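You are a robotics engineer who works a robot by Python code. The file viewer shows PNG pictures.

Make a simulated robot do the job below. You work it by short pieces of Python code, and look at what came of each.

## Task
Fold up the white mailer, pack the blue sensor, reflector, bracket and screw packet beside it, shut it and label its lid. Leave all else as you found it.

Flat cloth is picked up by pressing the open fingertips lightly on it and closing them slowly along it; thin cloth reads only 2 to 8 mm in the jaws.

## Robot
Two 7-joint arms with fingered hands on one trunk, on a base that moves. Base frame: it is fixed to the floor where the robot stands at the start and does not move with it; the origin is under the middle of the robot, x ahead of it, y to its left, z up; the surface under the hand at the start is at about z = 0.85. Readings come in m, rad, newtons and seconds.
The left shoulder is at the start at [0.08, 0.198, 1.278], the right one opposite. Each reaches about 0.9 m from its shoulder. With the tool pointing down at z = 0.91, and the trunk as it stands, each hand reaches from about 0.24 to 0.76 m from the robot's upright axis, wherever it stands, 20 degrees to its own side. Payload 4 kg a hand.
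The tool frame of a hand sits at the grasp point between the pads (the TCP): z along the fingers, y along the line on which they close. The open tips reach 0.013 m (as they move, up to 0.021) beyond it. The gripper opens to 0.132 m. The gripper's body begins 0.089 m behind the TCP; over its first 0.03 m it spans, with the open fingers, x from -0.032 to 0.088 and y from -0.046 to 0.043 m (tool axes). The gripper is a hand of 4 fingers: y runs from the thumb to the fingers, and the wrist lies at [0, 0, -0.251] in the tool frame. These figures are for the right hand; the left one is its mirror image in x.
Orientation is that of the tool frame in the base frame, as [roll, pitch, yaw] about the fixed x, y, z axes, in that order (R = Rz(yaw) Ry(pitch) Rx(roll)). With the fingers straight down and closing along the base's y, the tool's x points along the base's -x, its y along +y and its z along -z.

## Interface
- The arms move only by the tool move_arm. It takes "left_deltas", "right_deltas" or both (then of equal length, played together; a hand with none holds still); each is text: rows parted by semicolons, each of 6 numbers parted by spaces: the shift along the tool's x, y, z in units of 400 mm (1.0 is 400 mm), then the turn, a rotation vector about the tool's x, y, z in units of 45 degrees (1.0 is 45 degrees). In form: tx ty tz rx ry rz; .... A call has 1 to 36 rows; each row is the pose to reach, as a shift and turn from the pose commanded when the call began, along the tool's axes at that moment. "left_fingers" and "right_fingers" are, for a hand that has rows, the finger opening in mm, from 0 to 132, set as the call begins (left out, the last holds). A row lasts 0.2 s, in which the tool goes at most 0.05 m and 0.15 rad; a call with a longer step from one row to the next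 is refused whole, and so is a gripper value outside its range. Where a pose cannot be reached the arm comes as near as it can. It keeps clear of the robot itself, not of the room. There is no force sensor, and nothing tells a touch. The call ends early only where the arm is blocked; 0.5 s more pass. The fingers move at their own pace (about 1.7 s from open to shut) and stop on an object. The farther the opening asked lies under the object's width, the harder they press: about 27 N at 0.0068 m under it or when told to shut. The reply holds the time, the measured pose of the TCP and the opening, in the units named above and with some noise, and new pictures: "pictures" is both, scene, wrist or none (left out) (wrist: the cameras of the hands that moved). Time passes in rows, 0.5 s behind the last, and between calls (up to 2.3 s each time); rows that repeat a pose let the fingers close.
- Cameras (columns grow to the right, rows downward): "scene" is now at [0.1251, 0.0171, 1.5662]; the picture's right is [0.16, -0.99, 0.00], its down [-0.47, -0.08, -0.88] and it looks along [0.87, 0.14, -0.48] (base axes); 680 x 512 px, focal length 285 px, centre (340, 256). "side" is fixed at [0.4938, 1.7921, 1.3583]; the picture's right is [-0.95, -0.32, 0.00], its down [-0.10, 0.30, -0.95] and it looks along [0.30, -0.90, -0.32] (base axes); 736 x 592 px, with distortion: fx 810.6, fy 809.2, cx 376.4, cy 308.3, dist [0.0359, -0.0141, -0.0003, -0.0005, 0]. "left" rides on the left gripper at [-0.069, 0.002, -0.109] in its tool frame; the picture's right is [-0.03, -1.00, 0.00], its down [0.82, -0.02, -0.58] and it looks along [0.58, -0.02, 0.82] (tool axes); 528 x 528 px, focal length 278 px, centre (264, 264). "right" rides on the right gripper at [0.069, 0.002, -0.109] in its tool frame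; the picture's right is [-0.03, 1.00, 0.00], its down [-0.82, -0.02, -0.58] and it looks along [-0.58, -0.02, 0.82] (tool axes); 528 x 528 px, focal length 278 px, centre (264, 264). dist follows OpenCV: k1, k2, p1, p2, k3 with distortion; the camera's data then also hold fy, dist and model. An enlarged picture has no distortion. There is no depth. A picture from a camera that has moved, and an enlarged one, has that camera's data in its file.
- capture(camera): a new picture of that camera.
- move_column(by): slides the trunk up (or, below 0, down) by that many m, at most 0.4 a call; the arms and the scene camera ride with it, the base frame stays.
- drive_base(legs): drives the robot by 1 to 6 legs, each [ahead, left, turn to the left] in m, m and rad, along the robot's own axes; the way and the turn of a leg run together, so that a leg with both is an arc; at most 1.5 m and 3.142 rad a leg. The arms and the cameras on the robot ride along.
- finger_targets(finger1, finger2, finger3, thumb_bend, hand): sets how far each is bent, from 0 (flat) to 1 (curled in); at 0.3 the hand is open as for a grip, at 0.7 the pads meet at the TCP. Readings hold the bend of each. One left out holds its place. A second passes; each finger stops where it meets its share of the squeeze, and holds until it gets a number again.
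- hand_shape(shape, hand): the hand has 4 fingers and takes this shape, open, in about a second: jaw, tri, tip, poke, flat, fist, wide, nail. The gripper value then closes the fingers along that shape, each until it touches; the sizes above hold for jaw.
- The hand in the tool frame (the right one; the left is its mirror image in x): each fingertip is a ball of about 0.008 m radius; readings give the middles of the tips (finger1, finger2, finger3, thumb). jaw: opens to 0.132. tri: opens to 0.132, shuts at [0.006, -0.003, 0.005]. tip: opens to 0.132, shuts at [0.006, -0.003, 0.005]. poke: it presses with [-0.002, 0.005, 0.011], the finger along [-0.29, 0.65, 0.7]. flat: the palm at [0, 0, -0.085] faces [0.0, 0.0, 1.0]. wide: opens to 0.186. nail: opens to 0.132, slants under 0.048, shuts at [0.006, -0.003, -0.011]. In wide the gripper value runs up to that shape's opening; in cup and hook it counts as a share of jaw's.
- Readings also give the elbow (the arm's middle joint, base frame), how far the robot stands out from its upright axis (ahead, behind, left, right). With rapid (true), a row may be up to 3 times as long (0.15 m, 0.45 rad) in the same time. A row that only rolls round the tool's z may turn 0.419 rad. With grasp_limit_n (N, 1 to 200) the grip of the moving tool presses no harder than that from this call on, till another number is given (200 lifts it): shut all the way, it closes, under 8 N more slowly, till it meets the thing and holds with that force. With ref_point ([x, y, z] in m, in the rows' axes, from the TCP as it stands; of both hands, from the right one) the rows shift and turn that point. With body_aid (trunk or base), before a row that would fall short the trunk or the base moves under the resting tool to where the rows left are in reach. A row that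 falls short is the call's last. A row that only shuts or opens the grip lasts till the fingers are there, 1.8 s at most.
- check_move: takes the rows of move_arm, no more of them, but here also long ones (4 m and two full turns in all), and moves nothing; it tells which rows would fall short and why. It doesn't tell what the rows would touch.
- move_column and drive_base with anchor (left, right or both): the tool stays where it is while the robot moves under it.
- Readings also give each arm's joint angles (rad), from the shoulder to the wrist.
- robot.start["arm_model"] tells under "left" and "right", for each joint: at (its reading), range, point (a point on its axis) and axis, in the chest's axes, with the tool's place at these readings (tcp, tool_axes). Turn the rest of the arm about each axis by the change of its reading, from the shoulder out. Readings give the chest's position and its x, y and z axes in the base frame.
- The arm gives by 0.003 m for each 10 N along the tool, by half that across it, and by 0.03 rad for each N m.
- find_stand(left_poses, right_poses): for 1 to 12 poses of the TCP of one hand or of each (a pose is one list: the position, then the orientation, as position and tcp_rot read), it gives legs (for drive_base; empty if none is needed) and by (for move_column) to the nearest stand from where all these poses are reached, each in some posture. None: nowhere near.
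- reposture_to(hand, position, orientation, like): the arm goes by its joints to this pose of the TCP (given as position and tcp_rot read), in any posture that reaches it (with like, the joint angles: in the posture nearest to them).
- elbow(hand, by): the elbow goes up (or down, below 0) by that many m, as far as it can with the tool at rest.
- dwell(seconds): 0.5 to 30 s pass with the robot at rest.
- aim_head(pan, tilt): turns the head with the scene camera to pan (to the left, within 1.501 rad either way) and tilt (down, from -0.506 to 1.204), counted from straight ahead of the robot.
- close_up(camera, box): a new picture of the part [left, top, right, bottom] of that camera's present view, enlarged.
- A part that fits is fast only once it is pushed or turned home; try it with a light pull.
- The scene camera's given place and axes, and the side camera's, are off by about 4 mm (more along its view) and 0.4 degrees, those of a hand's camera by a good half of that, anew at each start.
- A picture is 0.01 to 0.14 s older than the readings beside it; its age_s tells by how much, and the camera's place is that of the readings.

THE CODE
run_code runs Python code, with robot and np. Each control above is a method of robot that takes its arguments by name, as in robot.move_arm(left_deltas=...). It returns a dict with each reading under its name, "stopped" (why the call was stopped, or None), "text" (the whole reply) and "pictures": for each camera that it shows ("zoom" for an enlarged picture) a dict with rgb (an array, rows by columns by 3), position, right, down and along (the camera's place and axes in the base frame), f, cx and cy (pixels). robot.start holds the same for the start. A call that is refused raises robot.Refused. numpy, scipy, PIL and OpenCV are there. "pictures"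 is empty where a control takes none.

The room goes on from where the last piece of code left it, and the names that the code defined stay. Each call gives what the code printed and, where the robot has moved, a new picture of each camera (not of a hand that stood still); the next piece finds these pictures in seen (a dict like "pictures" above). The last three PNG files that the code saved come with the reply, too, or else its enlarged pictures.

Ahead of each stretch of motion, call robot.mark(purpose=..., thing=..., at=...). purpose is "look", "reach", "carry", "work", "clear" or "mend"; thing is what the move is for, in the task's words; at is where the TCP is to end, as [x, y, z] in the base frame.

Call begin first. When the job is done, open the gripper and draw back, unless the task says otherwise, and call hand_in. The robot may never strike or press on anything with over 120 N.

Request:
begin()

```text
The code runs in /workdir/runs/start0.
clock: 0.0
left_position: [0.3089, 0.6576, 0.9516]
left_tcp_rot: [3.14, 0.001, 3.141]
left_opening: 0.1319
left_shape: jaw
left_bend: [0.3, 0.3, 0.3, 0.3]
left_fingertips: [[-0.0176, 0.074, 0.0051], [0.0182, 0.0741, 0.0052], [0.0179, -0.0738, 0.0042], [-0.018, -0.0739, 0.0055]]
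left_joint angles: [1.112, 0.326, 0.874, 0.862, 1.847, 2.862, 2.304]
left_elbow: [0.1799, 0.4006, 1.0912]
right_position: [0.6332, -0.053, 0.952]
right_tcp_rot: [-3.142, -0.001, -3.141]
right_opening: 0.1319
right_shape: jaw
right_bend: [0.3, 0.3, 0.3, 0.3]
right_fingertips: [[0.0165, 0.0744, 0.005], [-0.0177, 0.0744, 0.0049], [-0.0179, -0.0743, 0.0049], [0.0177, -0.0739, 0.0058]]
right_joint angles: [-0.255, 0.937, -0.106, 1.234, 1.836, 2.871, 0.52]
right_elbow: [0.3536, -0.1268, 1.0922]
trunk travel left (down, up): [-0.688, 0.152]
robot x, y, heading: [0.0021, 0.0004, -0.003]
stands out: [0.694, 0.275, 0.739, 0.278]
chest position: [0.0036, 0.0025, 1.2789]
chest axes: [[1.0, 0.0, -0.0026], [0.0, 1.0, -0.0018], [0.0026, 0.0018, 1.0]]
head pan, tilt: [0.155, 0.499]
at 0 s; pictures: scene, right, left, side
```

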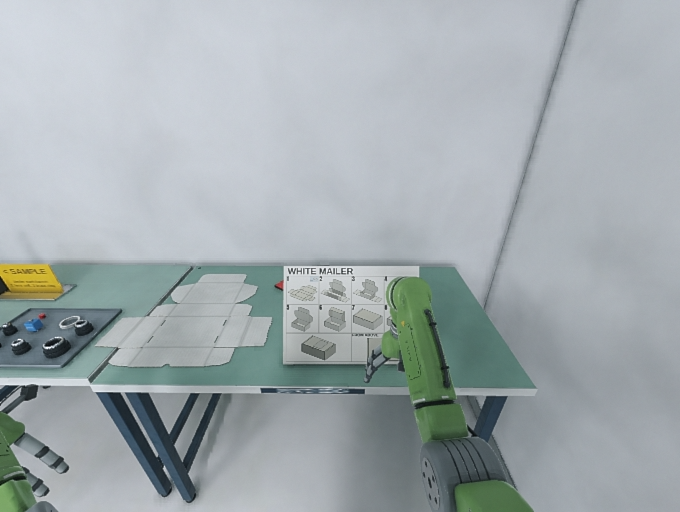

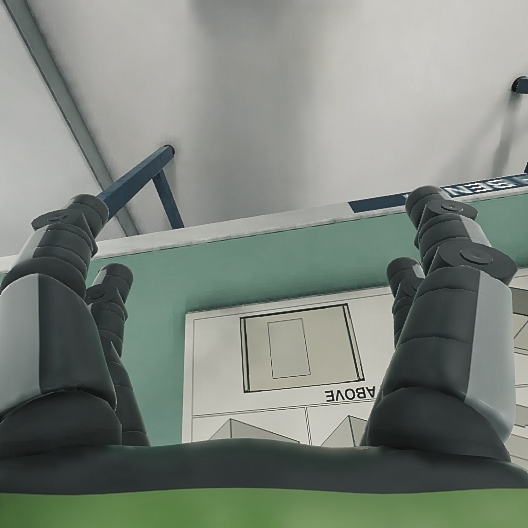

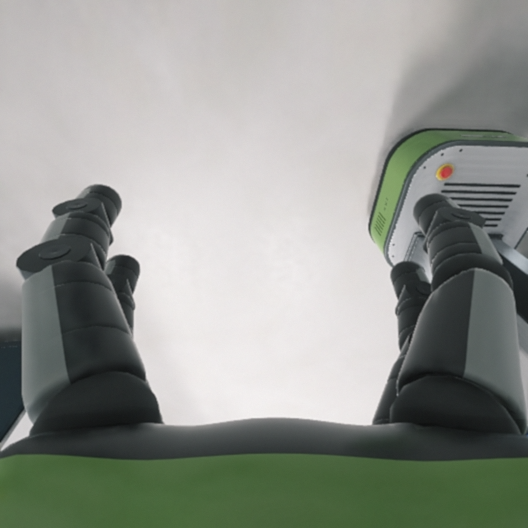

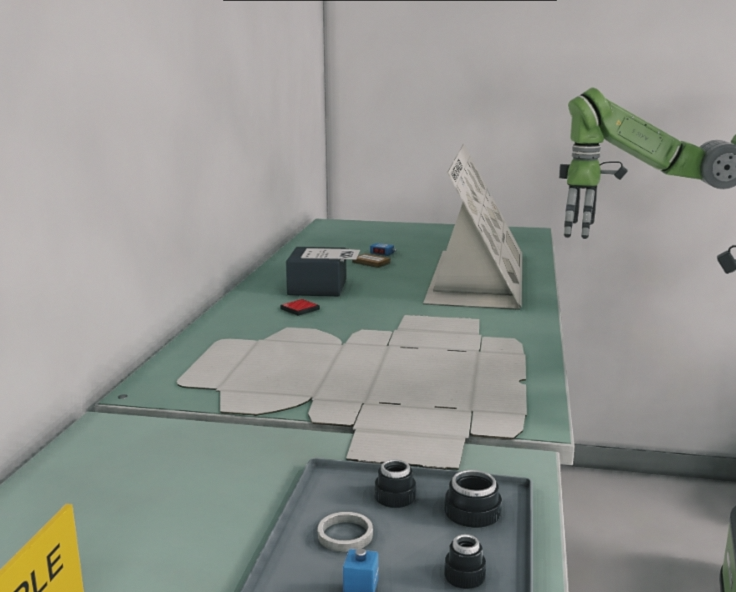

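```python
from PIL import Image
import json
def save(p,name):
    Image.fromarray(p['rgb']).save(name)
r=robot.close_up(camera='scene',box=[275,255,425,375]); save(r['pictures']['zoom'],'a.png')
r=robot.close_up(camera='scene',box=[80,250,300,400]); save(r['pictures']['zoom'],'b.png')
r=robot.close_up(camera='side',box=[260,200,440,340]); save(r['pictures']['zoom'],'c.png')
print(r['text'])
print({k:(v if k!='pictures' else None) for k,v in robot.start.items()})
```

```text
4.09 times; it has an f, cx and cy of its own
{'stopped': None, 'text': 'clock: 0.0\nleft_position: [0.3089, 0.6576, 0.9516]\nleft_tcp_rot: [3.14, 0.001, 3.141]\nleft_opening: 0.1319\nleft_shape: jaw\nleft_bend: [0.3, 0.3, 0.3, 0.3]\nleft_fingertips: [[-0.0176, 0.074, 0.0051], [0.0182, 0.0741, 0.0052], [0.0179, -0.0738, 0.0042], [-0.018, -0.0739, 0.0055]]\nleft_joint angles: [1.112, 0.326, 0.874, 0.862, 1.847, 2.862, 2.304]\nleft_elbow: [0.1799, 0.4006, 1.0912]\nright_position: [0.6332, -0.053, 0.952]\nright_tcp_rot: [-3.142, -0.001, -3.141]\nright_opening: 0.1319\nright_shape: jaw\nright_bend: [0.3, 0.3, 0.3, 0.3]\nright_fingertips: [[0.0165, 0.0744, 0.005], [-0.0177, 0.0744, 0.0049], [-0.0179, -0.0743, 0.0049], [0.0177, -0.0739, 0.0058]]\nright_joint angles: [-0.255, 0.937, -0.106, 1.234, 1.836, 2.871, 0.52]\nright_elbow: [0.3536, -0.1268, 1.0922]\ntrunk travel left (down, up): [-0.688, 0.152]\nrobot x, y, heading: [0.0021, 0.0004, -0.003]\nstands out: [0.694, 0.275, 0.739, 0.278]\nchest position: [0.0036, 0.0025, 1.2789]\nchest axes: [[1.0, 0.0, -0.0026], [0.0, 1.0, -0.0018], [0.0026, 0.0018, 1.0]]\nhead pan, tilt: [0.155, 0.499]', 'clock': 0.0, 'left_position': [0.3089, 0.6576, 0.9516], 'left_tcp_rot': [3.14, 0.001, 3.141], 'left_opening': 0.1319, 'left_shape': 'jaw', 'left_bend': [0.3, 0.3, 0.3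, 0.3], 'left_fingertips': [[-0.0176, 0.074, 0.0051], [0.0182, 0.0741, 0.0052], [0.0179, -0.0738, 0.0042], [-0.018, -0.0739, 0.0055]], 'left_joint angles': [1.112, 0.326, 0.874, 0.862, 1.847, 2.862, 2.304], 'left_elbow': [0.1799, 0.4006, 1.0912], 'right_position': [0.6332, -0.053, 0.952], 'right_tcp_rot': [-3.142, -0.001, -3.141], 'right_opening': 0.1319, 'right_shape': 'jaw', 'right_bend': [0.3, 0.3, 0.3, 0.3], 'right_fingertips': [[0.0165, 0.0744, 0.005], [-0.0177, 0.0744, 0.0049], [-0.0179, -0.0743, 0.0049], [0.0177, -0.0739, 0.0058]], 'right_joint angles': [-0.255, 0.937, -0.106, 1.234, 1.836, 2.871, 0.52], 'right_elbow': [0.3536, -0.1268, 1.0922], 'trunk travel left (down, up)': [-0.688, 0.152], 'robot x, y, heading': [0.0021, 0.0004, -0.003], 'stands out': [0.694, 0.275, 0.739, 0.278], 'chest position': [0.0036, 0.0025, 1.2789], 'chest axes': [[1.0, 0.0, -0.0026], [0.0, 1.0, -0.0018], [0.0026, 0.0018, 1.0]], 'head pan, tilt': [0.155, 0.499], 'pictures': None, 'arm_model': {'left': {'at': [1.11143, 0.32673, 0.87389, 0.86202, 1.84586, 2.86251, 2.30471], 'range': [[-1.8675, 1.8675], [-1.15192, 2.16421], [-0.45379, 1.65806], [0.03491, 2.56563], [-2.86234, 2.86234], [-2.86234, 2.86234], [-3.00197, 3.00197]], 'point': [[0.0764, 0.195, 0.1008], [0.0767, 0.1952, 0.0007], [0.101, 0.2438, -0.1582], [0.1762, 0.3958, -0.1849], [0.2219, 0.4882, -0.1703], [0.3028, 0.6519, -0.0718], [0.3031, 0.6521, -0.1418]], 'axis': [[-0.0026, -0.0018, 1.0], [0.8963, -0.4435, 0.0015], [0.8963, -0.4435, 0.0015], [0.8963, -0.4435, 0.0015], [-0.3896, -0.7892, -0.4747], [-0.5822, -0.6445, 0.4957], [-0.0045, -0.0029, 1.0]], 'slides': [False, False, False, False, False, False, False], 'tcp': [0.3039, 0.6527, -0.3231], 'tool_axes': [[-1.0, -0.0001, -0.0045], [-0.0001, 1.0, 0.0029], [0.0045, 0.0029, -1.0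]]}, 'right': {'at': [-0.25552, 0.93707, -0.10664, 1.23447, 1.83644, 2.87159, 0.52081], 'range': [[-1.8675, 1.8675], [-1.15192, 2.16421], [-0.45379, 1.65806], [0.03491, 2.56563], [-2.86234, 2.86234], [-2.86234, 2.86234], [-3.00197, 3.00197]], 'point': [[0.0764, -0.2001, 0.1], [0.0767, -0.1999, 0.0], [0.2079, -0.1655, -0.0991], [0.3516, -0.1279, -0.1853], [0.4512, -0.1019, -0.1704], [0.6277, -0.0559, -0.0715], [0.628, -0.0557, -0.1415]], 'axis': [[0.0026, 0.0018, -1.0], [0.2527, -0.9675, -0.0011], [0.2527, -0.9675, -0.0011], [0.2527, -0.9675, -0.0011], [0.8506, 0.2216, 0.4769], [0.7533, 0.4323, -0.4956], [0.0044, 0.0028, -1.0]], 'slides': [False, False, False, False, False, False, False], 'tcp': [0.6288, -0.0552, -0.3228], 'tool_axes': [[-1.0, 0.0, -0.0044], [0.0, 1.0, 0.0028], [0.0044, 0.0028, -1.0]]}}}
at 0 s; pictures: a.png, b.png, c.png
```

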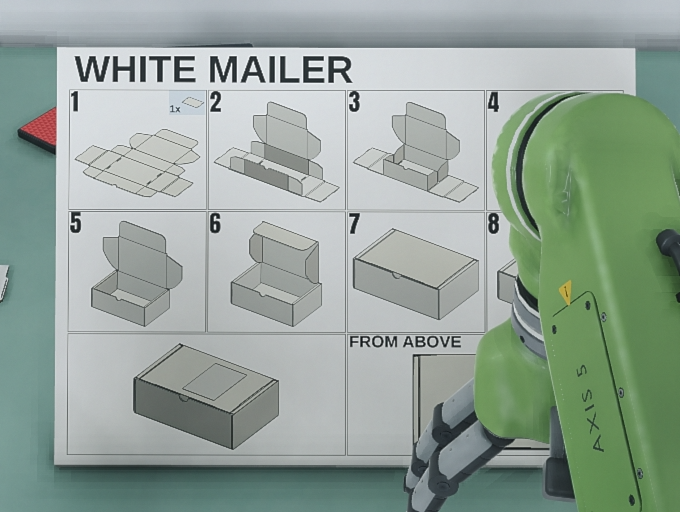

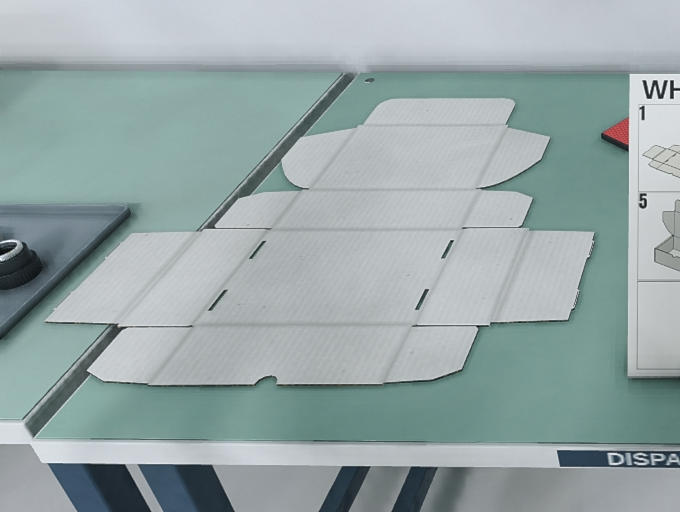

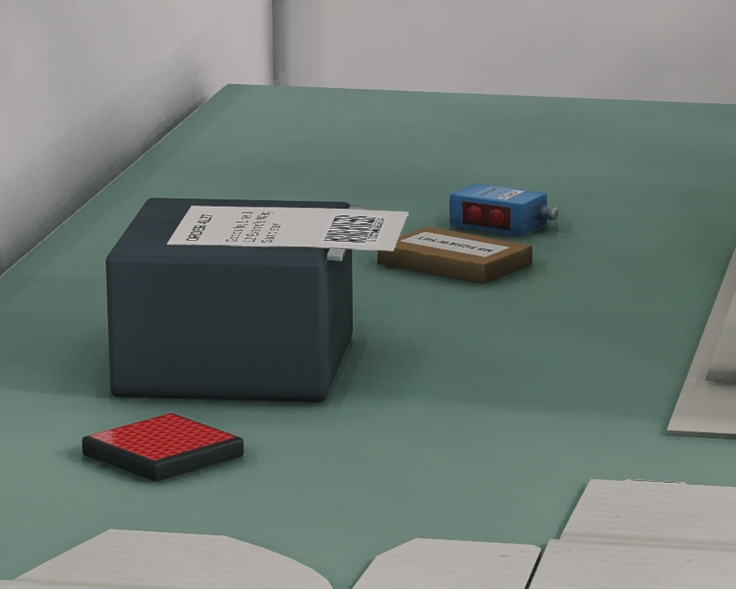

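```python
def zoom(cam,box,name=None):
    r=robot.close_up(camera=cam,box=box); p=r['pictures']['zoom']
    if name: save(p,name)
    return p
zoom('scene',[285,272,355,325],'a.png');zoom('scene',[330,272,400,325],'b.png');zoom('scene',[285,300,375,368],'c.png')
```

```text
at 0 s; pictures: a.png, b.png, c.png
```

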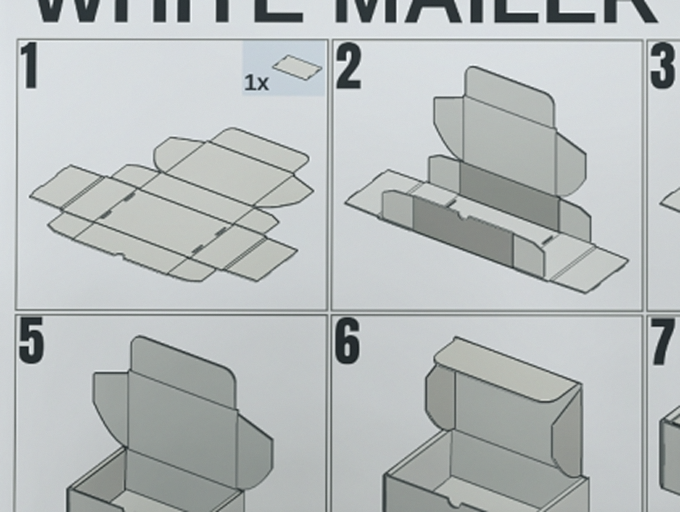

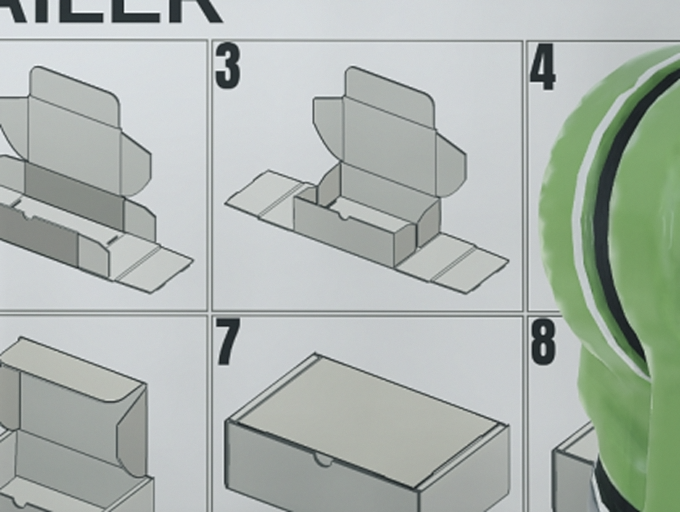

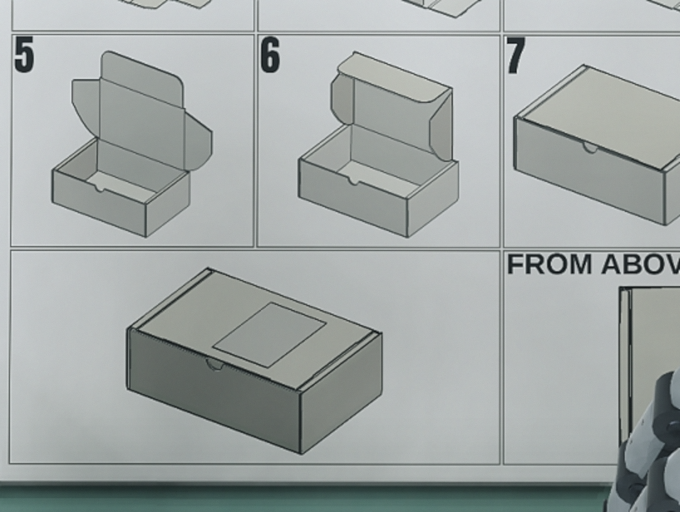

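```python
zoom('side',[170,290,560,480],'a.png');zoom('right',[170,260,430,460],'b.png');zoom('scene',[0,250,150,390],'c.png')
```

```text
at 0 s; pictures: a.png, b.png, c.png
```

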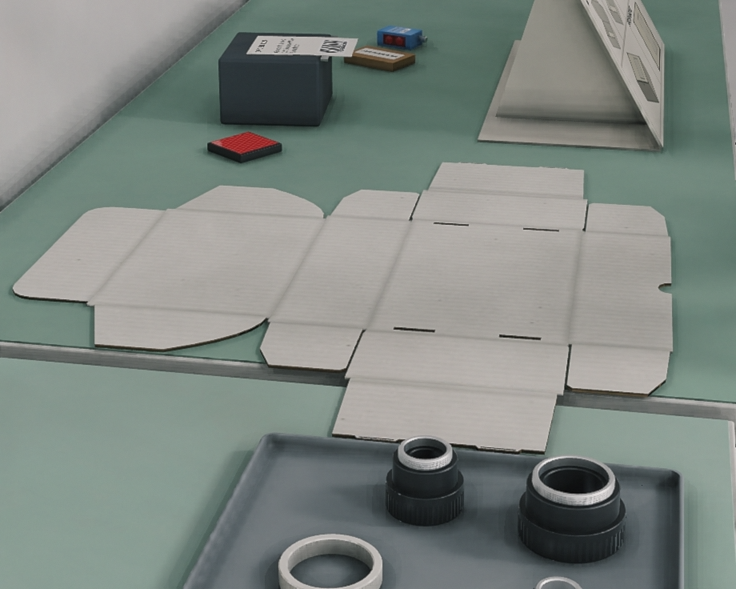

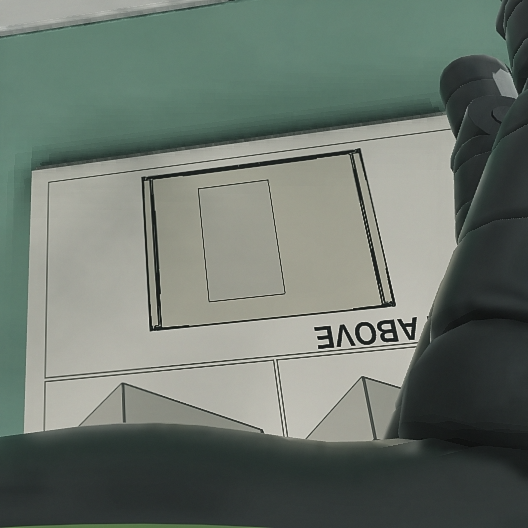

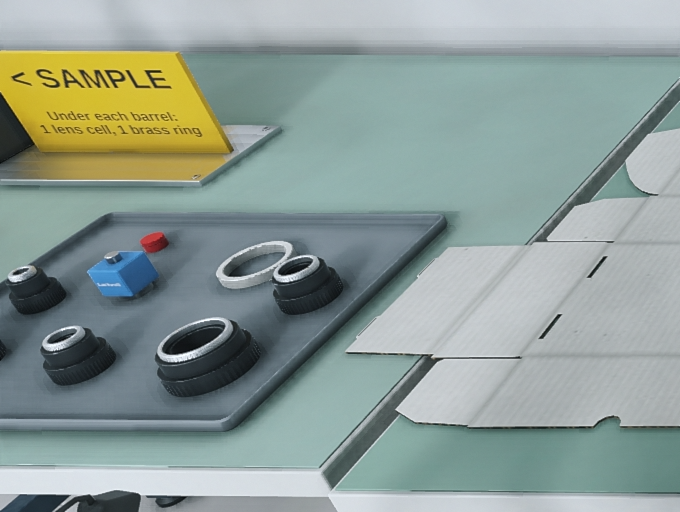

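```python
import cv2
from scipy.spatial.transform import Rotation as Rot
np.set_printoptions(precision=4,suppress=True,linewidth=160)
def ray(p,u,v):
    fx=p['f']; fy=p.get('fy',fx)
    if p.get('dist') is not None and np.any(np.array(p['dist'])!=0):
        K=np.array([[fx,0,p['cx']],[0,fy,p['cy']],[0,0,1.]])
        x,y=cv2.undistortPoints(np.array([[[u,v]]],float),K,np.array(p['dist'],float))[0,0]
    else:
        x=(u-p['cx'])/fx; y=(v-p['cy'])/fy
    d=np.array(p['along'])+x*np.array(p['right'])+y*np.array(p['down'])
    return np.array(p['position'],float),d/np.linalg.norm(d)
def onz(p,u,v,z):
    o,d=ray(p,u,v); return o+d*(z-o[2])/d[2]
def proj(p,X):
    X=np.asarray(X,float); q=X-np.array(p['position'])
    x=q@np.array(p['right']);y=q@np.array(p['down']);z=q@np.array(p['along'])
    x=x/z;y=y/z
    if p.get('dist') is not None:
        k1,k2,p1,p2,k3=p['dist']; r2=x*x+y*y; k=1+k1*r2+k2*r2*r2+k3*r2**3
        x,y=x*k+2*p1*x*y+p2*(r2+2*x*x), y*k+p1*(r2+2*y*y)+2*p2*x*y
    return np.stack([p['cx']+p['f']*x,p['cy']+p.get('fy',p['f'])*y],-1)
def tri(*obs):
    A=np.zeros((3,3));b=np.zeros(3);R=[]
    for p,u,v in obs:
        o,d=ray(p,u,v);M=np.eye(3)-np.outer(d,d);A+=M;b+=M@o;R.append((o,M))
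    X=np.linalg.solve(A,b);return X,[round(float(np.linalg.norm(M@(X-o))),4) for o,M in R]
pS=zoom('scene',[80,250,300,400]); pD=zoom('side',[170,290,560,480])
print({k:v for k,v in pS.items() if k!='rgb'});print({k:v for k,v in pD.items() if k!='rgb'})
pairs={'slotRfar':((448,249),(451,224)),'slotRnear':((422,299),(541,229)),'slotLfar':((257,249),(414,329)),'slotLnear':((218,300),(520,337)),'Lwing near':((46,322),(546,453)),'Lwing far':((132,233),(332,434)),'Rwing far':((594,232),(442,163)),'Rwing near':((570,320),(584,170)),'notch':((267,377),(659,288))}
for k,(a,b) in pairs.items(): print(k,*tri((pS,*a),(pD,*b)))
```

```text
{'position': array([0.1251, 0.0171, 1.5662]), 'right': array([ 0.1551, -0.9879,  0.0014]), 'down': array([-0.4749, -0.0758, -0.8768]), 'along': array([ 0.8663,  0.1353, -0.4809]), 'f': 882.2, 'cx': 803.6, 'cy': 42.7, 'age_s': 0.029}
{'position': array([0.4938, 1.7921, 1.3583]), 'right': array([-0.947 , -0.3212,  0.    ]), 'down': array([-0.1019,  0.3003, -0.9484]), 'along': array([ 0.3046, -0.8981, -0.3171]), 'f': 1532.8, 'cx': 389.2, 'cy': 149.3, 'age_s': 0.064}
slotRfar [0.8512 0.5548 0.8534] [0.0048, 0.0048]
slotRnear [0.7712 0.5419 0.854 ] [0.0048, 0.0048]
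slotLfar [0.8149 0.7765 0.8541] [0.0046, 0.0046]
slotLnear [0.7349 0.7626 0.8535] [0.0047, 0.0047]
Lwing near [0.6779 0.9217 0.8517] [0.0038, 0.0038]
Lwing far [0.8176 0.9462 0.8528] [0.0044, 0.0044]
Rwing far [0.9079 0.3957 0.853 ] [0.0051, 0.0051]
Rwing near [0.7684 0.3697 0.8531] [0.0048, 0.0048]
notch [0.6496 0.638  0.8539] [0.0053, 0.0053]
at 0 s; pictures: 011_zoom.png, 012_zoom.png
```

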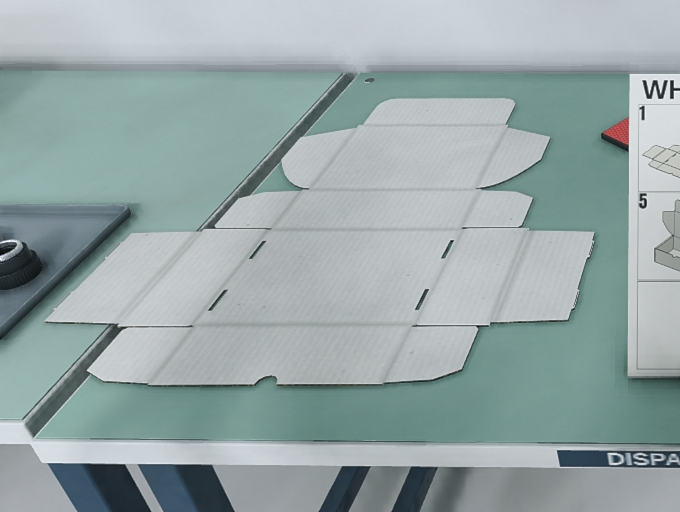

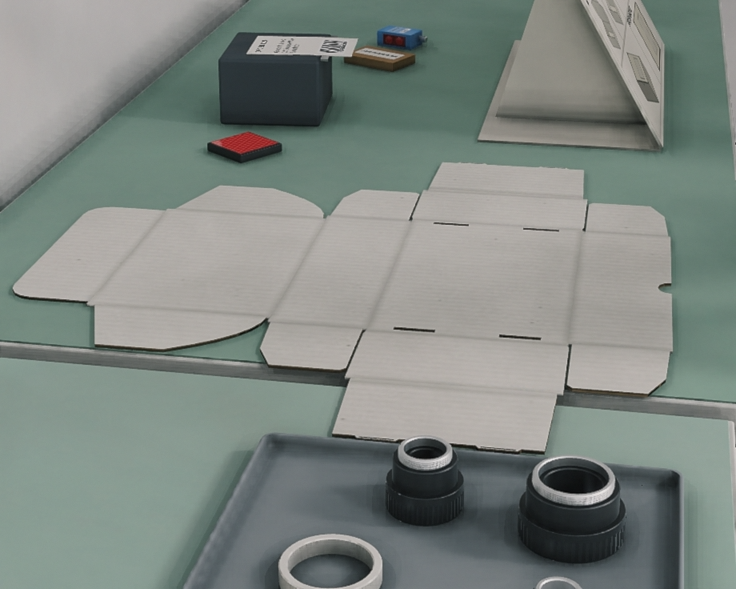

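```python
def ortho(p,c,yaw,z,half=(0.36,0.36),res=0.0008,grid=0.05):
    # image up = +a (ahead), image left = +b
    ea=np.array([np.cos(yaw),np.sin(yaw),0]);eb=np.array([-np.sin(yaw),np.cos(yaw),0])
    H=int(2*half[0]/res);W=int(2*half[1]/res)
    a=half[0]-(np.arange(H)+.5)*res;b=half[1]-(np.arange(W)+.5)*res
    X=np.array([c[0],c[1],z])+a[:,None,None]*ea+b[None,:,None]*eb
    uv=proj(p,X).astype(np.float32)
    im=cv2.remap(p['rgb'],uv[...,0],uv[...,1],cv2.INTER_CUBIC)
    im=np.ascontiguousarray(im)
    if grid:
        for g in np.arange(-1,1.001,grid):
            r=int((half[0]-g)/res); cc=int((half[1]-g)/res)
            if 0<=r<H: cv2.line(im,(0,r),(10,r),(255,0,0),1); cv2.putText(im,'%d'%round(g*1000),(12,r+4),0,0.38,(255,0,0),1)
            if 0<=cc<W: cv2.line(im,(cc,0),(cc,10),(255,0,0),1); cv2.putText(im,'%d'%round(g*1000),(cc-12,22),0,0.38,(255,0,0),1)
        for g in np.arange(-1,1.001,grid):
            for h in np.arange(-1,1.001,grid):
                r=int((half[0]-g)/res); cc=int((half[1]-h)/res)
                if 0<=r<H and 0<=cc<W: cv2.circle(im,(cc,r),1,(255,0,0),-1)
    return im
yaw0=np.radians(9.8);c0=np.array([0.793,0.659])
cc=c0+0.1*np.array([np.cos(yaw0),np.sin(yaw0)])
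Image.fromarray(ortho(pS,cc,yaw0,0.853,half=(0.32,0.36),res=0.0007)).save('a.png')
Image.fromarray(ortho(pD,cc,yaw0,0.853,half=(0.32,0.36),res=0.0007)).save('b.png')
p=robot.capture(camera='side')['pictures']['side']
Image.fromarray(ortho(p,(0.95,0.2),yaw0,0.85,half=(0.5,0.9),res=0.0015,grid=0.1)).save('c.png')
```

```text
at 0 s; pictures: a.png, b.png, c.png
```

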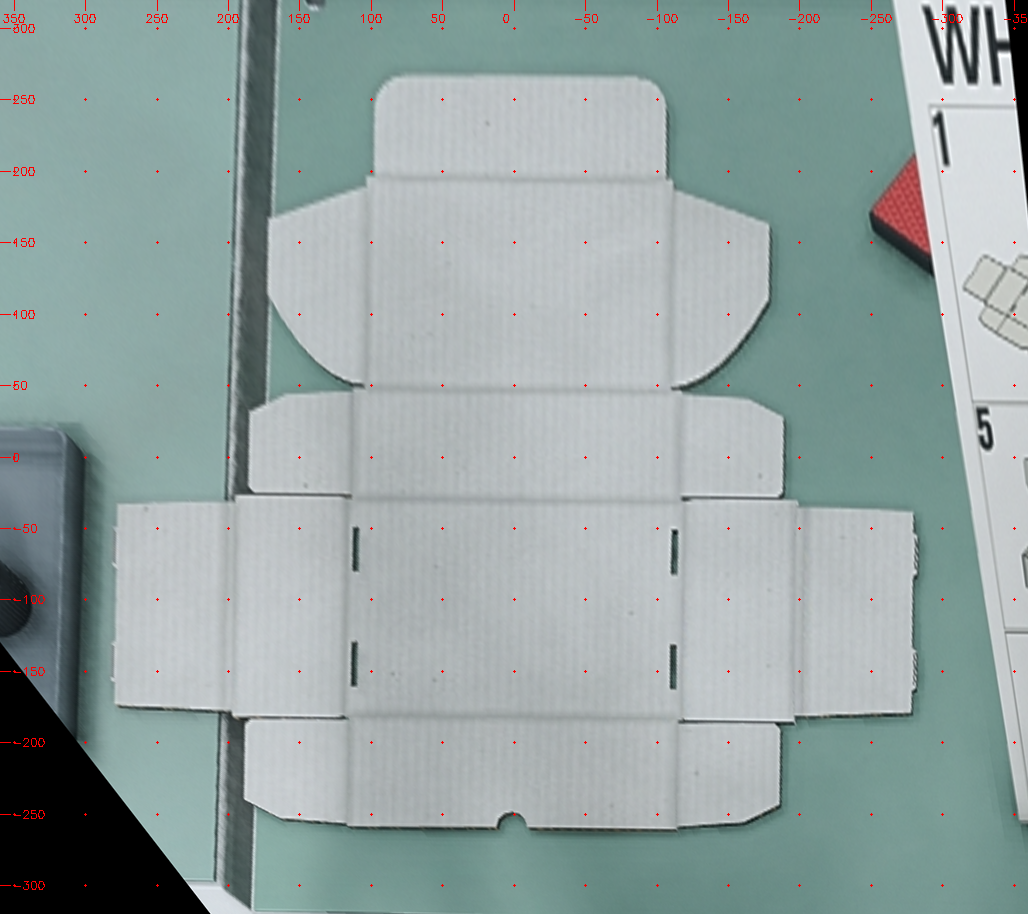

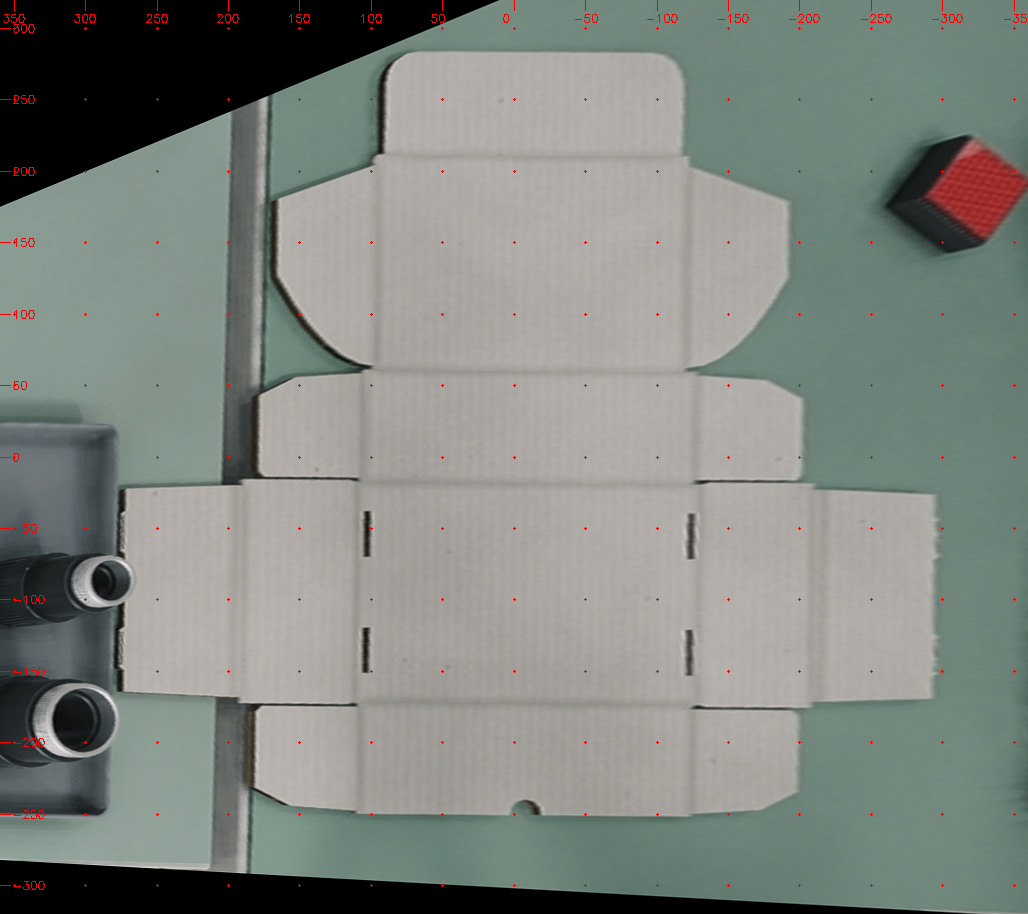

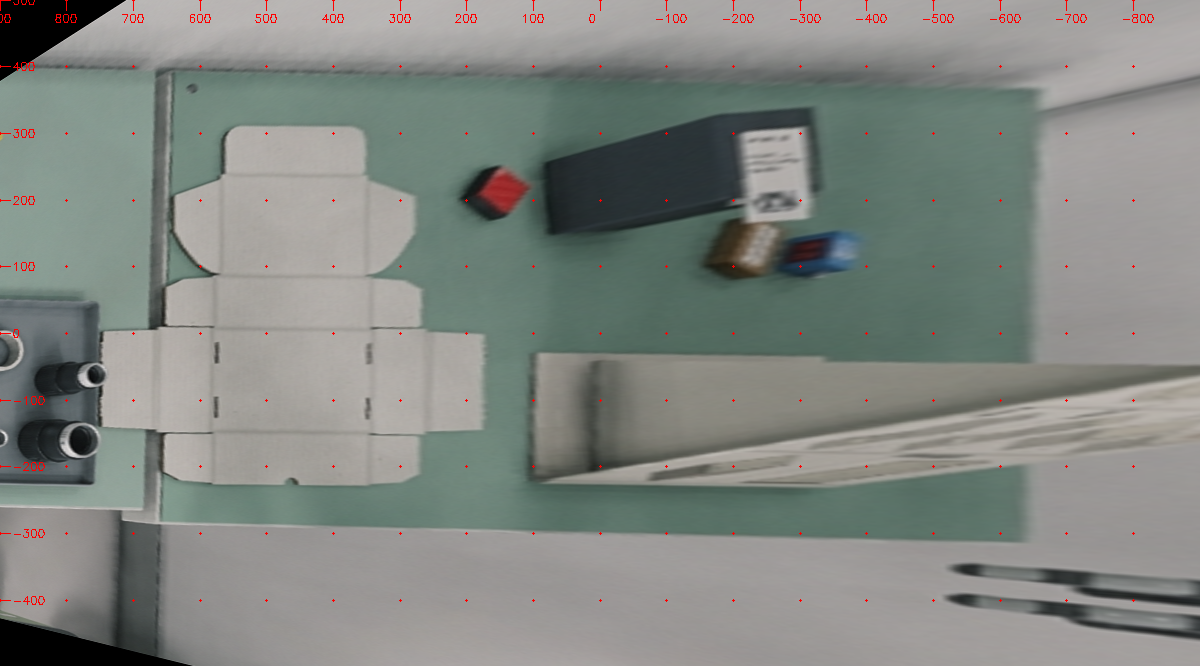

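```python
S0=robot.capture(camera='scene')['pictures']['scene'];D0=robot.capture(camera='side')['pictures']['side']
def BF(c,yaw):
    R=Rot.from_euler('z',yaw).as_matrix();o=np.array([c[0],c[1],0.85])
    return (lambda X:(np.asarray(X,float)-o)@R),(lambda q:np.asarray(q,float)@R.T+o),R
toT,frT,RT=BF((0.790,0.657),np.radians(9.4))
for n,uv in {'leg1':(188,498),'leg2':(166,493)}.items(): print(n,toT(onz(S0,*uv,0.0)))
for n,uv in {'tableFR':(537,389),'tableFL':(91,384),'tableBR':(455,267),'standFL':(283,365)}.items(): print(n,toT(onz(S0,*uv,0.85)))
X,e=tri((S0,284,265.5),(D0,448,174));print('stand top left',toT(X),e)
X,e=tri((S0,419,265.5),(D0,463,145));print('stand top right',toT(X),e)
for n,uv in {'reflector':(300,308),'disp':(316,294),'packet':(372,264),'sensor':(382,253),'standBL':(424,302),'standFL':(522,306)}.items(): print(n,toT(onz(D0,*uv,0.85)))
print('robot',toT([0,0,0]))
zoom('side',[420,360,560,475],'a.png');zoom('side',[545,150,645,250],'b.png');zoom('side',[170,320,330,430],'c.png')
```

```text
leg1 [-0.1552  0.1509 -0.85  ]
leg2 [-0.1359  0.2591 -0.85  ]
tableFR [-0.239  -1.0845  0.    ]
tableFL [-0.2137  0.1856  0.    ]
tableBR [ 0.4304 -1.095   0.    ]
standFL [-0.1507 -0.3535  0.    ]
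stand top left [ 0.0069 -0.3555  0.2638] [0.0015, 0.0015]
stand top right [ 0.0047 -0.7763  0.2648] [0.0025, 0.0025]
reflector [ 0.2892 -0.3091  0.    ]
disp [ 0.2794 -0.4044  0.    ]
packet [ 0.2037 -0.6566  0.    ]
sensor [ 0.1964 -0.7624  0.    ]
standBL [ 0.0512 -0.3872  0.    ]
standFL [-0.1442 -0.3931  0.    ]
robot [-0.8867 -0.5192 -0.85  ]
at 0 s; pictures: a.png, b.png, c.png
```

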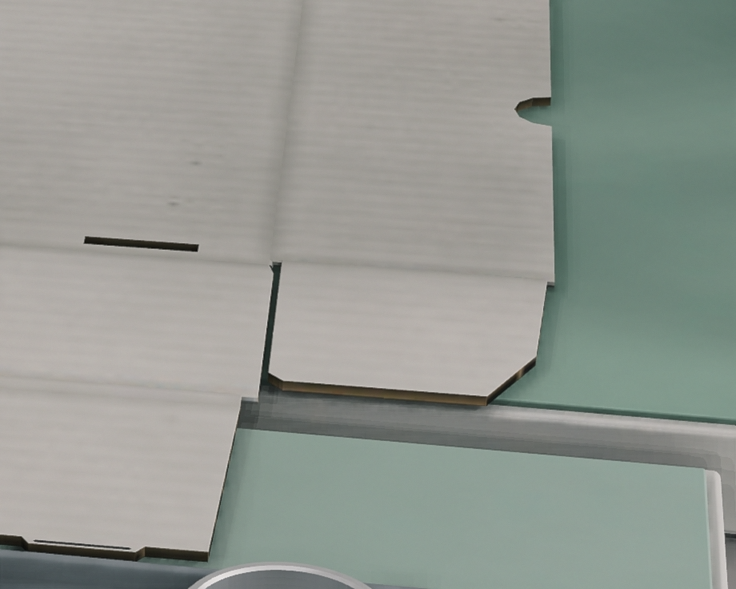

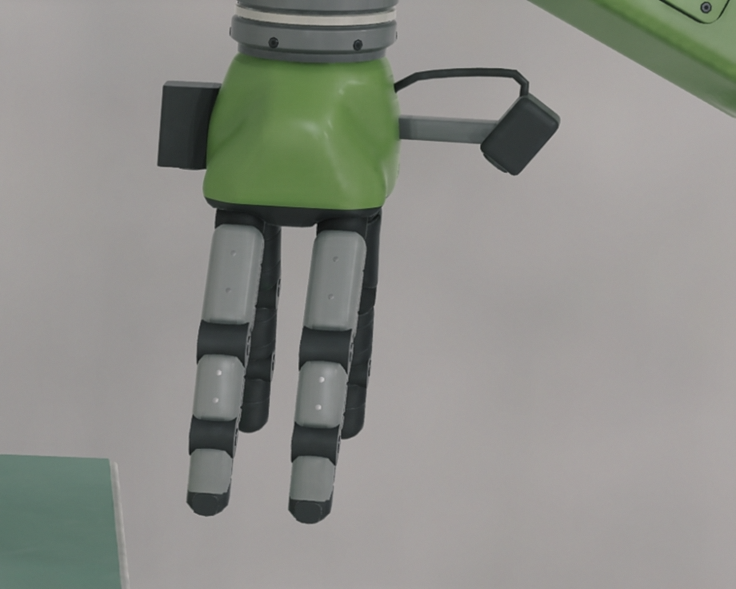

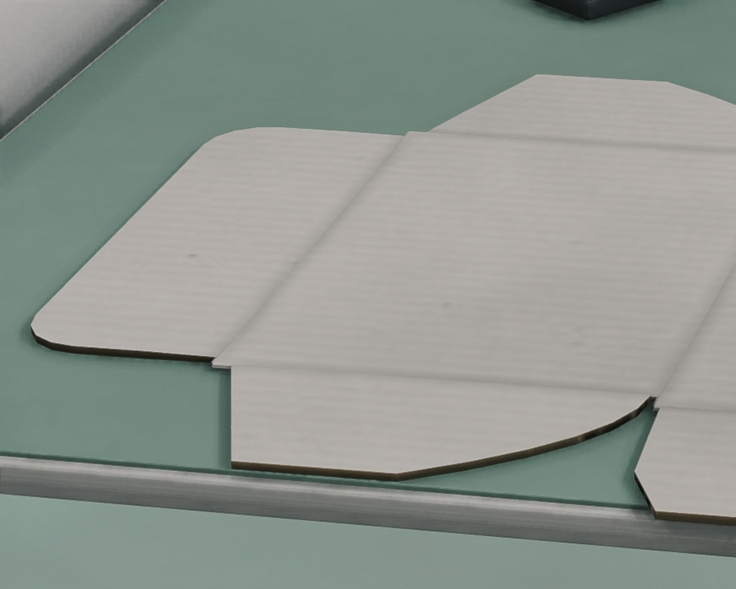

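```python
ST=dict(robot.start)
def upd(r):
    for k,v in r.items():
        if k not in('pictures',): ST[k]=v
    return r
def base_to(T,yaw):
    x,y,h=ST['robot x, y, heading'];W=frT([T[0],T[1],0]);d=np.array([W[0]-x,W[1]-y]);t=yaw-h
    a=h+t/2;k=1 if abs(t)<1e-4 else (t/2)/np.sin(t/2)
    return [float(k*(d[0]*np.cos(a)+d[1]*np.sin(a))),float(k*(-d[0]*np.sin(a)+d[1]*np.cos(a))),float(t)]
YT=np.radians(9.4)
leg=base_to((-0.78,-0.10),YT);print(leg)
robot.mark(purpose='reach',thing='white mailer',at=[float(v) for v in frT([0.13,-0.053,0.10])])
r=upd(robot.drive_base(legs=[leg]));print(r['stopped'],ST['robot x, y, heading'],toT([*ST['robot x, y, heading'][:2],0]),toT(ST['right_position']))
S1=r['pictures']['scene']
if r['stopped'] is None and toT(ST['right_position'])[1]>-0.22:
    leg=base_to((-0.505,0.0),YT);print(leg)
    r=upd(robot.drive_base(legs=[leg]));print(r['text'],toT([*ST['robot x, y, heading'][:2],0]))
```

```text
[0.06930921803630848, 0.4268575196224712, 0.167060949687467]
None [0.0348, 0.4284, 0.165] [-0.7824 -0.1022 -0.85  ] [-0.1469 -0.157   0.1021]
[0.27744357022287053, 0.10205637773153706, -0.0009390503125330241]
clock: 5.9
left_position: [0.4869, 1.2699, 0.9496]
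left_tcp_rot: [-3.14, -0.003, -2.98]
left_opening: 0.1319
left_shape: jaw
left_bend: [0.3, 0.3, 0.3, 0.3]
left_fingertips: [[-0.0176, 0.074, 0.0051], [0.0182, 0.0741, 0.0052], [0.0179, -0.0738, 0.0042], [-0.018, -0.0739, 0.0055]]
left_joint angles: [1.11, 0.33, 0.873, 0.859, 1.845, 2.862, 2.304]
left_elbow: [0.3998, 0.9936, 1.0919]
right_position: [0.9221, 0.6226, 0.9509]
right_tcp_rot: [-3.14, -0.003, -2.979]
right_opening: 0.1319
right_shape: jaw
right_bend: [0.3, 0.3, 0.3, 0.3]
right_fingertips: [[0.0165, 0.0744, 0.005], [-0.0177, 0.0744, 0.0049], [-0.0179, -0.0743, 0.0049], [0.0177, -0.0739, 0.0058]]
right_joint angles: [-0.255, 0.941, -0.11, 1.232, 1.84, 2.868, 0.524]
right_elbow: [0.6572, 0.5031, 1.0929]
trunk travel left (down, up): [-0.688, 0.152]
robot x, y, heading: [0.2878, 0.5734, 0.167]
stands out: [0.696, 0.275, 0.74, 0.278]
chest position: [0.2915, 0.5743, 1.278]
chest axes: [[0.9869, 0.1614, -0.0037], [-0.1614, 0.9869, -0.0022], [0.0033, 0.0027, 1.0]]
head pan, tilt: [0.155, 0.499] [-0.5091 -0.0005 -0.85  ]
at 6 s; pictures: scene, right, left, side
```

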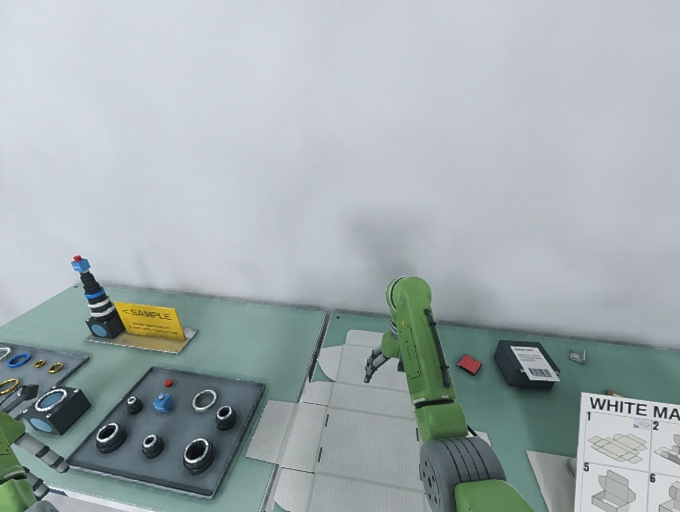

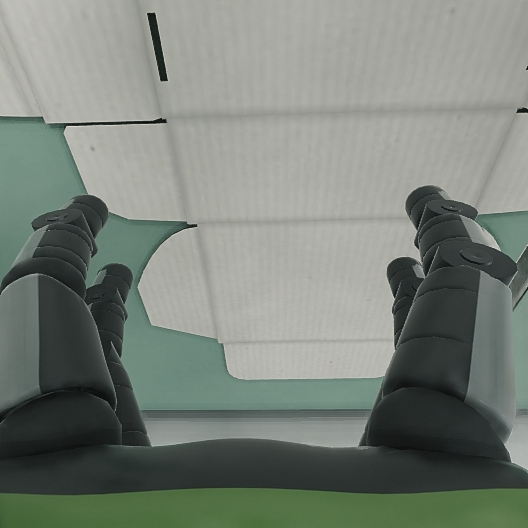

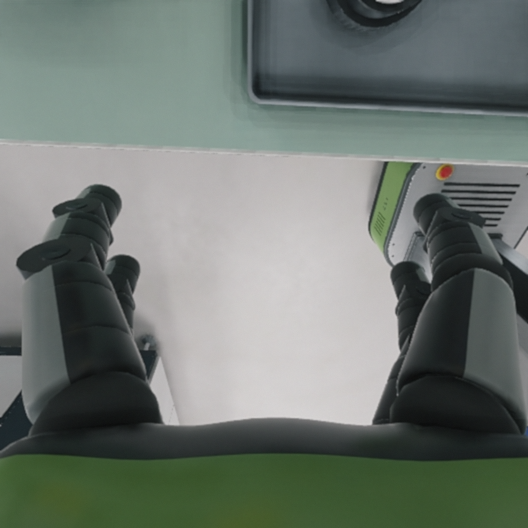

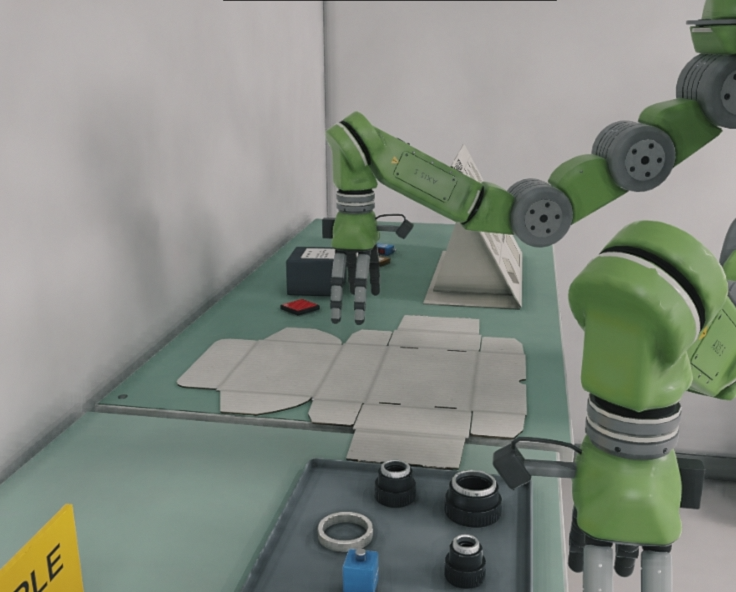

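```python
robot.mark(purpose='look',thing='white mailer',at=[float(v) for v in ST['right_position']])
r=upd(robot.aim_head(pan=-0.05,tilt=0.98));S2=r['pictures']['scene']
print(ST['robot x, y, heading'],ST['chest position'],ST['chest axes'],ST['head pan, tilt'],{k:v for k,v in S2.items() if k!='rgb'})
def oT(p,c=(0.0,0.0),z=0.003,half=(0.32,0.36),res=0.0007,grid=0.05):
    # ortho view in the table frame, labels in table-frame mm
    H=int(2*half[0]/res);W=int(2*half[1]/res)
    a=c[0]+half[0]-(np.arange(H)+.5)*res;b=c[1]+half[1]-(np.arange(W)+.5)*res
    Q=np.stack(np.broadcast_arrays(a[:,None],b[None,:],z),-1)
    uv=proj(p,frT(Q)).astype(np.float32)
    im=np.ascontiguousarray(cv2.remap(p['rgb'],uv[...,0],uv[...,1],cv2.INTER_CUBIC))
    G=np.arange(-1.5,1.5001,grid)
    rs=[(g,int((c[0]+half[0]-g)/res)) for g in G];cs=[(g,int((c[1]+half[1]-g)/res)) for g in G]
    rs=[x for x in rs if 0<=x[1]<H];cs=[x for x in cs if 0<=x[1]<W]
    for g,r_ in rs: cv2.putText(im,'%d'%round(g*1000),(2,r_+4),0,0.38,(255,0,0),1)
    for g,c_ in cs: cv2.putText(im,'%d'%round(g*1000),(c_-12,12),0,0.38,(255,0,0),1)
    for g,r_ in rs:
        for h,c_ in cs: cv2.circle(im,(c_,r_),1,(255,0,0),-1)
    return im
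def box_of(cam,pts,pad=10):
    p=robot.capture(camera=cam)['pictures'][cam];uv=proj(p,frT(np.array(pts)))
    H,W=p['rgb'].shape[:2]
    l,t=uv.min(0)-pad;r_,b=uv.max(0)+pad
    return [int(max(l,0)),int(max(t,0)),int(min(r_,W)),int(min(b,H))]
def zT(cam,pts,name=None,pad=10): return zoom(cam,box_of(cam,pts,pad),name)
p=zT('scene',[[-0.2,0.3,0],[-0.2,-0.3,0],[0.38,0.2,0],[0.38,-0.2,0]])
Image.fromarray(oT(p,(0.1,0))).save('a.png')
Image.fromarray(oT(seen['right'],(0.1,0))).save('b.png')
p=zT('scene',[[0.15,-0.25,0],[0.4,-0.25,0.1],[0.4,-0.8,0],[0.15,-0.8,0]],'c.png')
```

```text
[0.2877, 0.5733, 0.167] [0.2907, 0.5738, 1.278] [[0.9869, 0.1615, -0.0027], [-0.1615, 0.9869, -0.0019], [0.0024, 0.0023, 1.0]] [-0.051, 0.981] {'position': array([0.3914, 0.5878, 1.5261]), 'right': array([ 0.1113, -0.9938,  0.002 ]), 'down': array([-0.8268, -0.0938, -0.5546]), 'along': array([ 0.5513,  0.0601, -0.8321]), 'f': 285.4, 'cx': 340.0, 'cy': 256.0, 'age_s': 0.032}
at 7 s; pictures: scene, side, a.png, b.png, c.png
```

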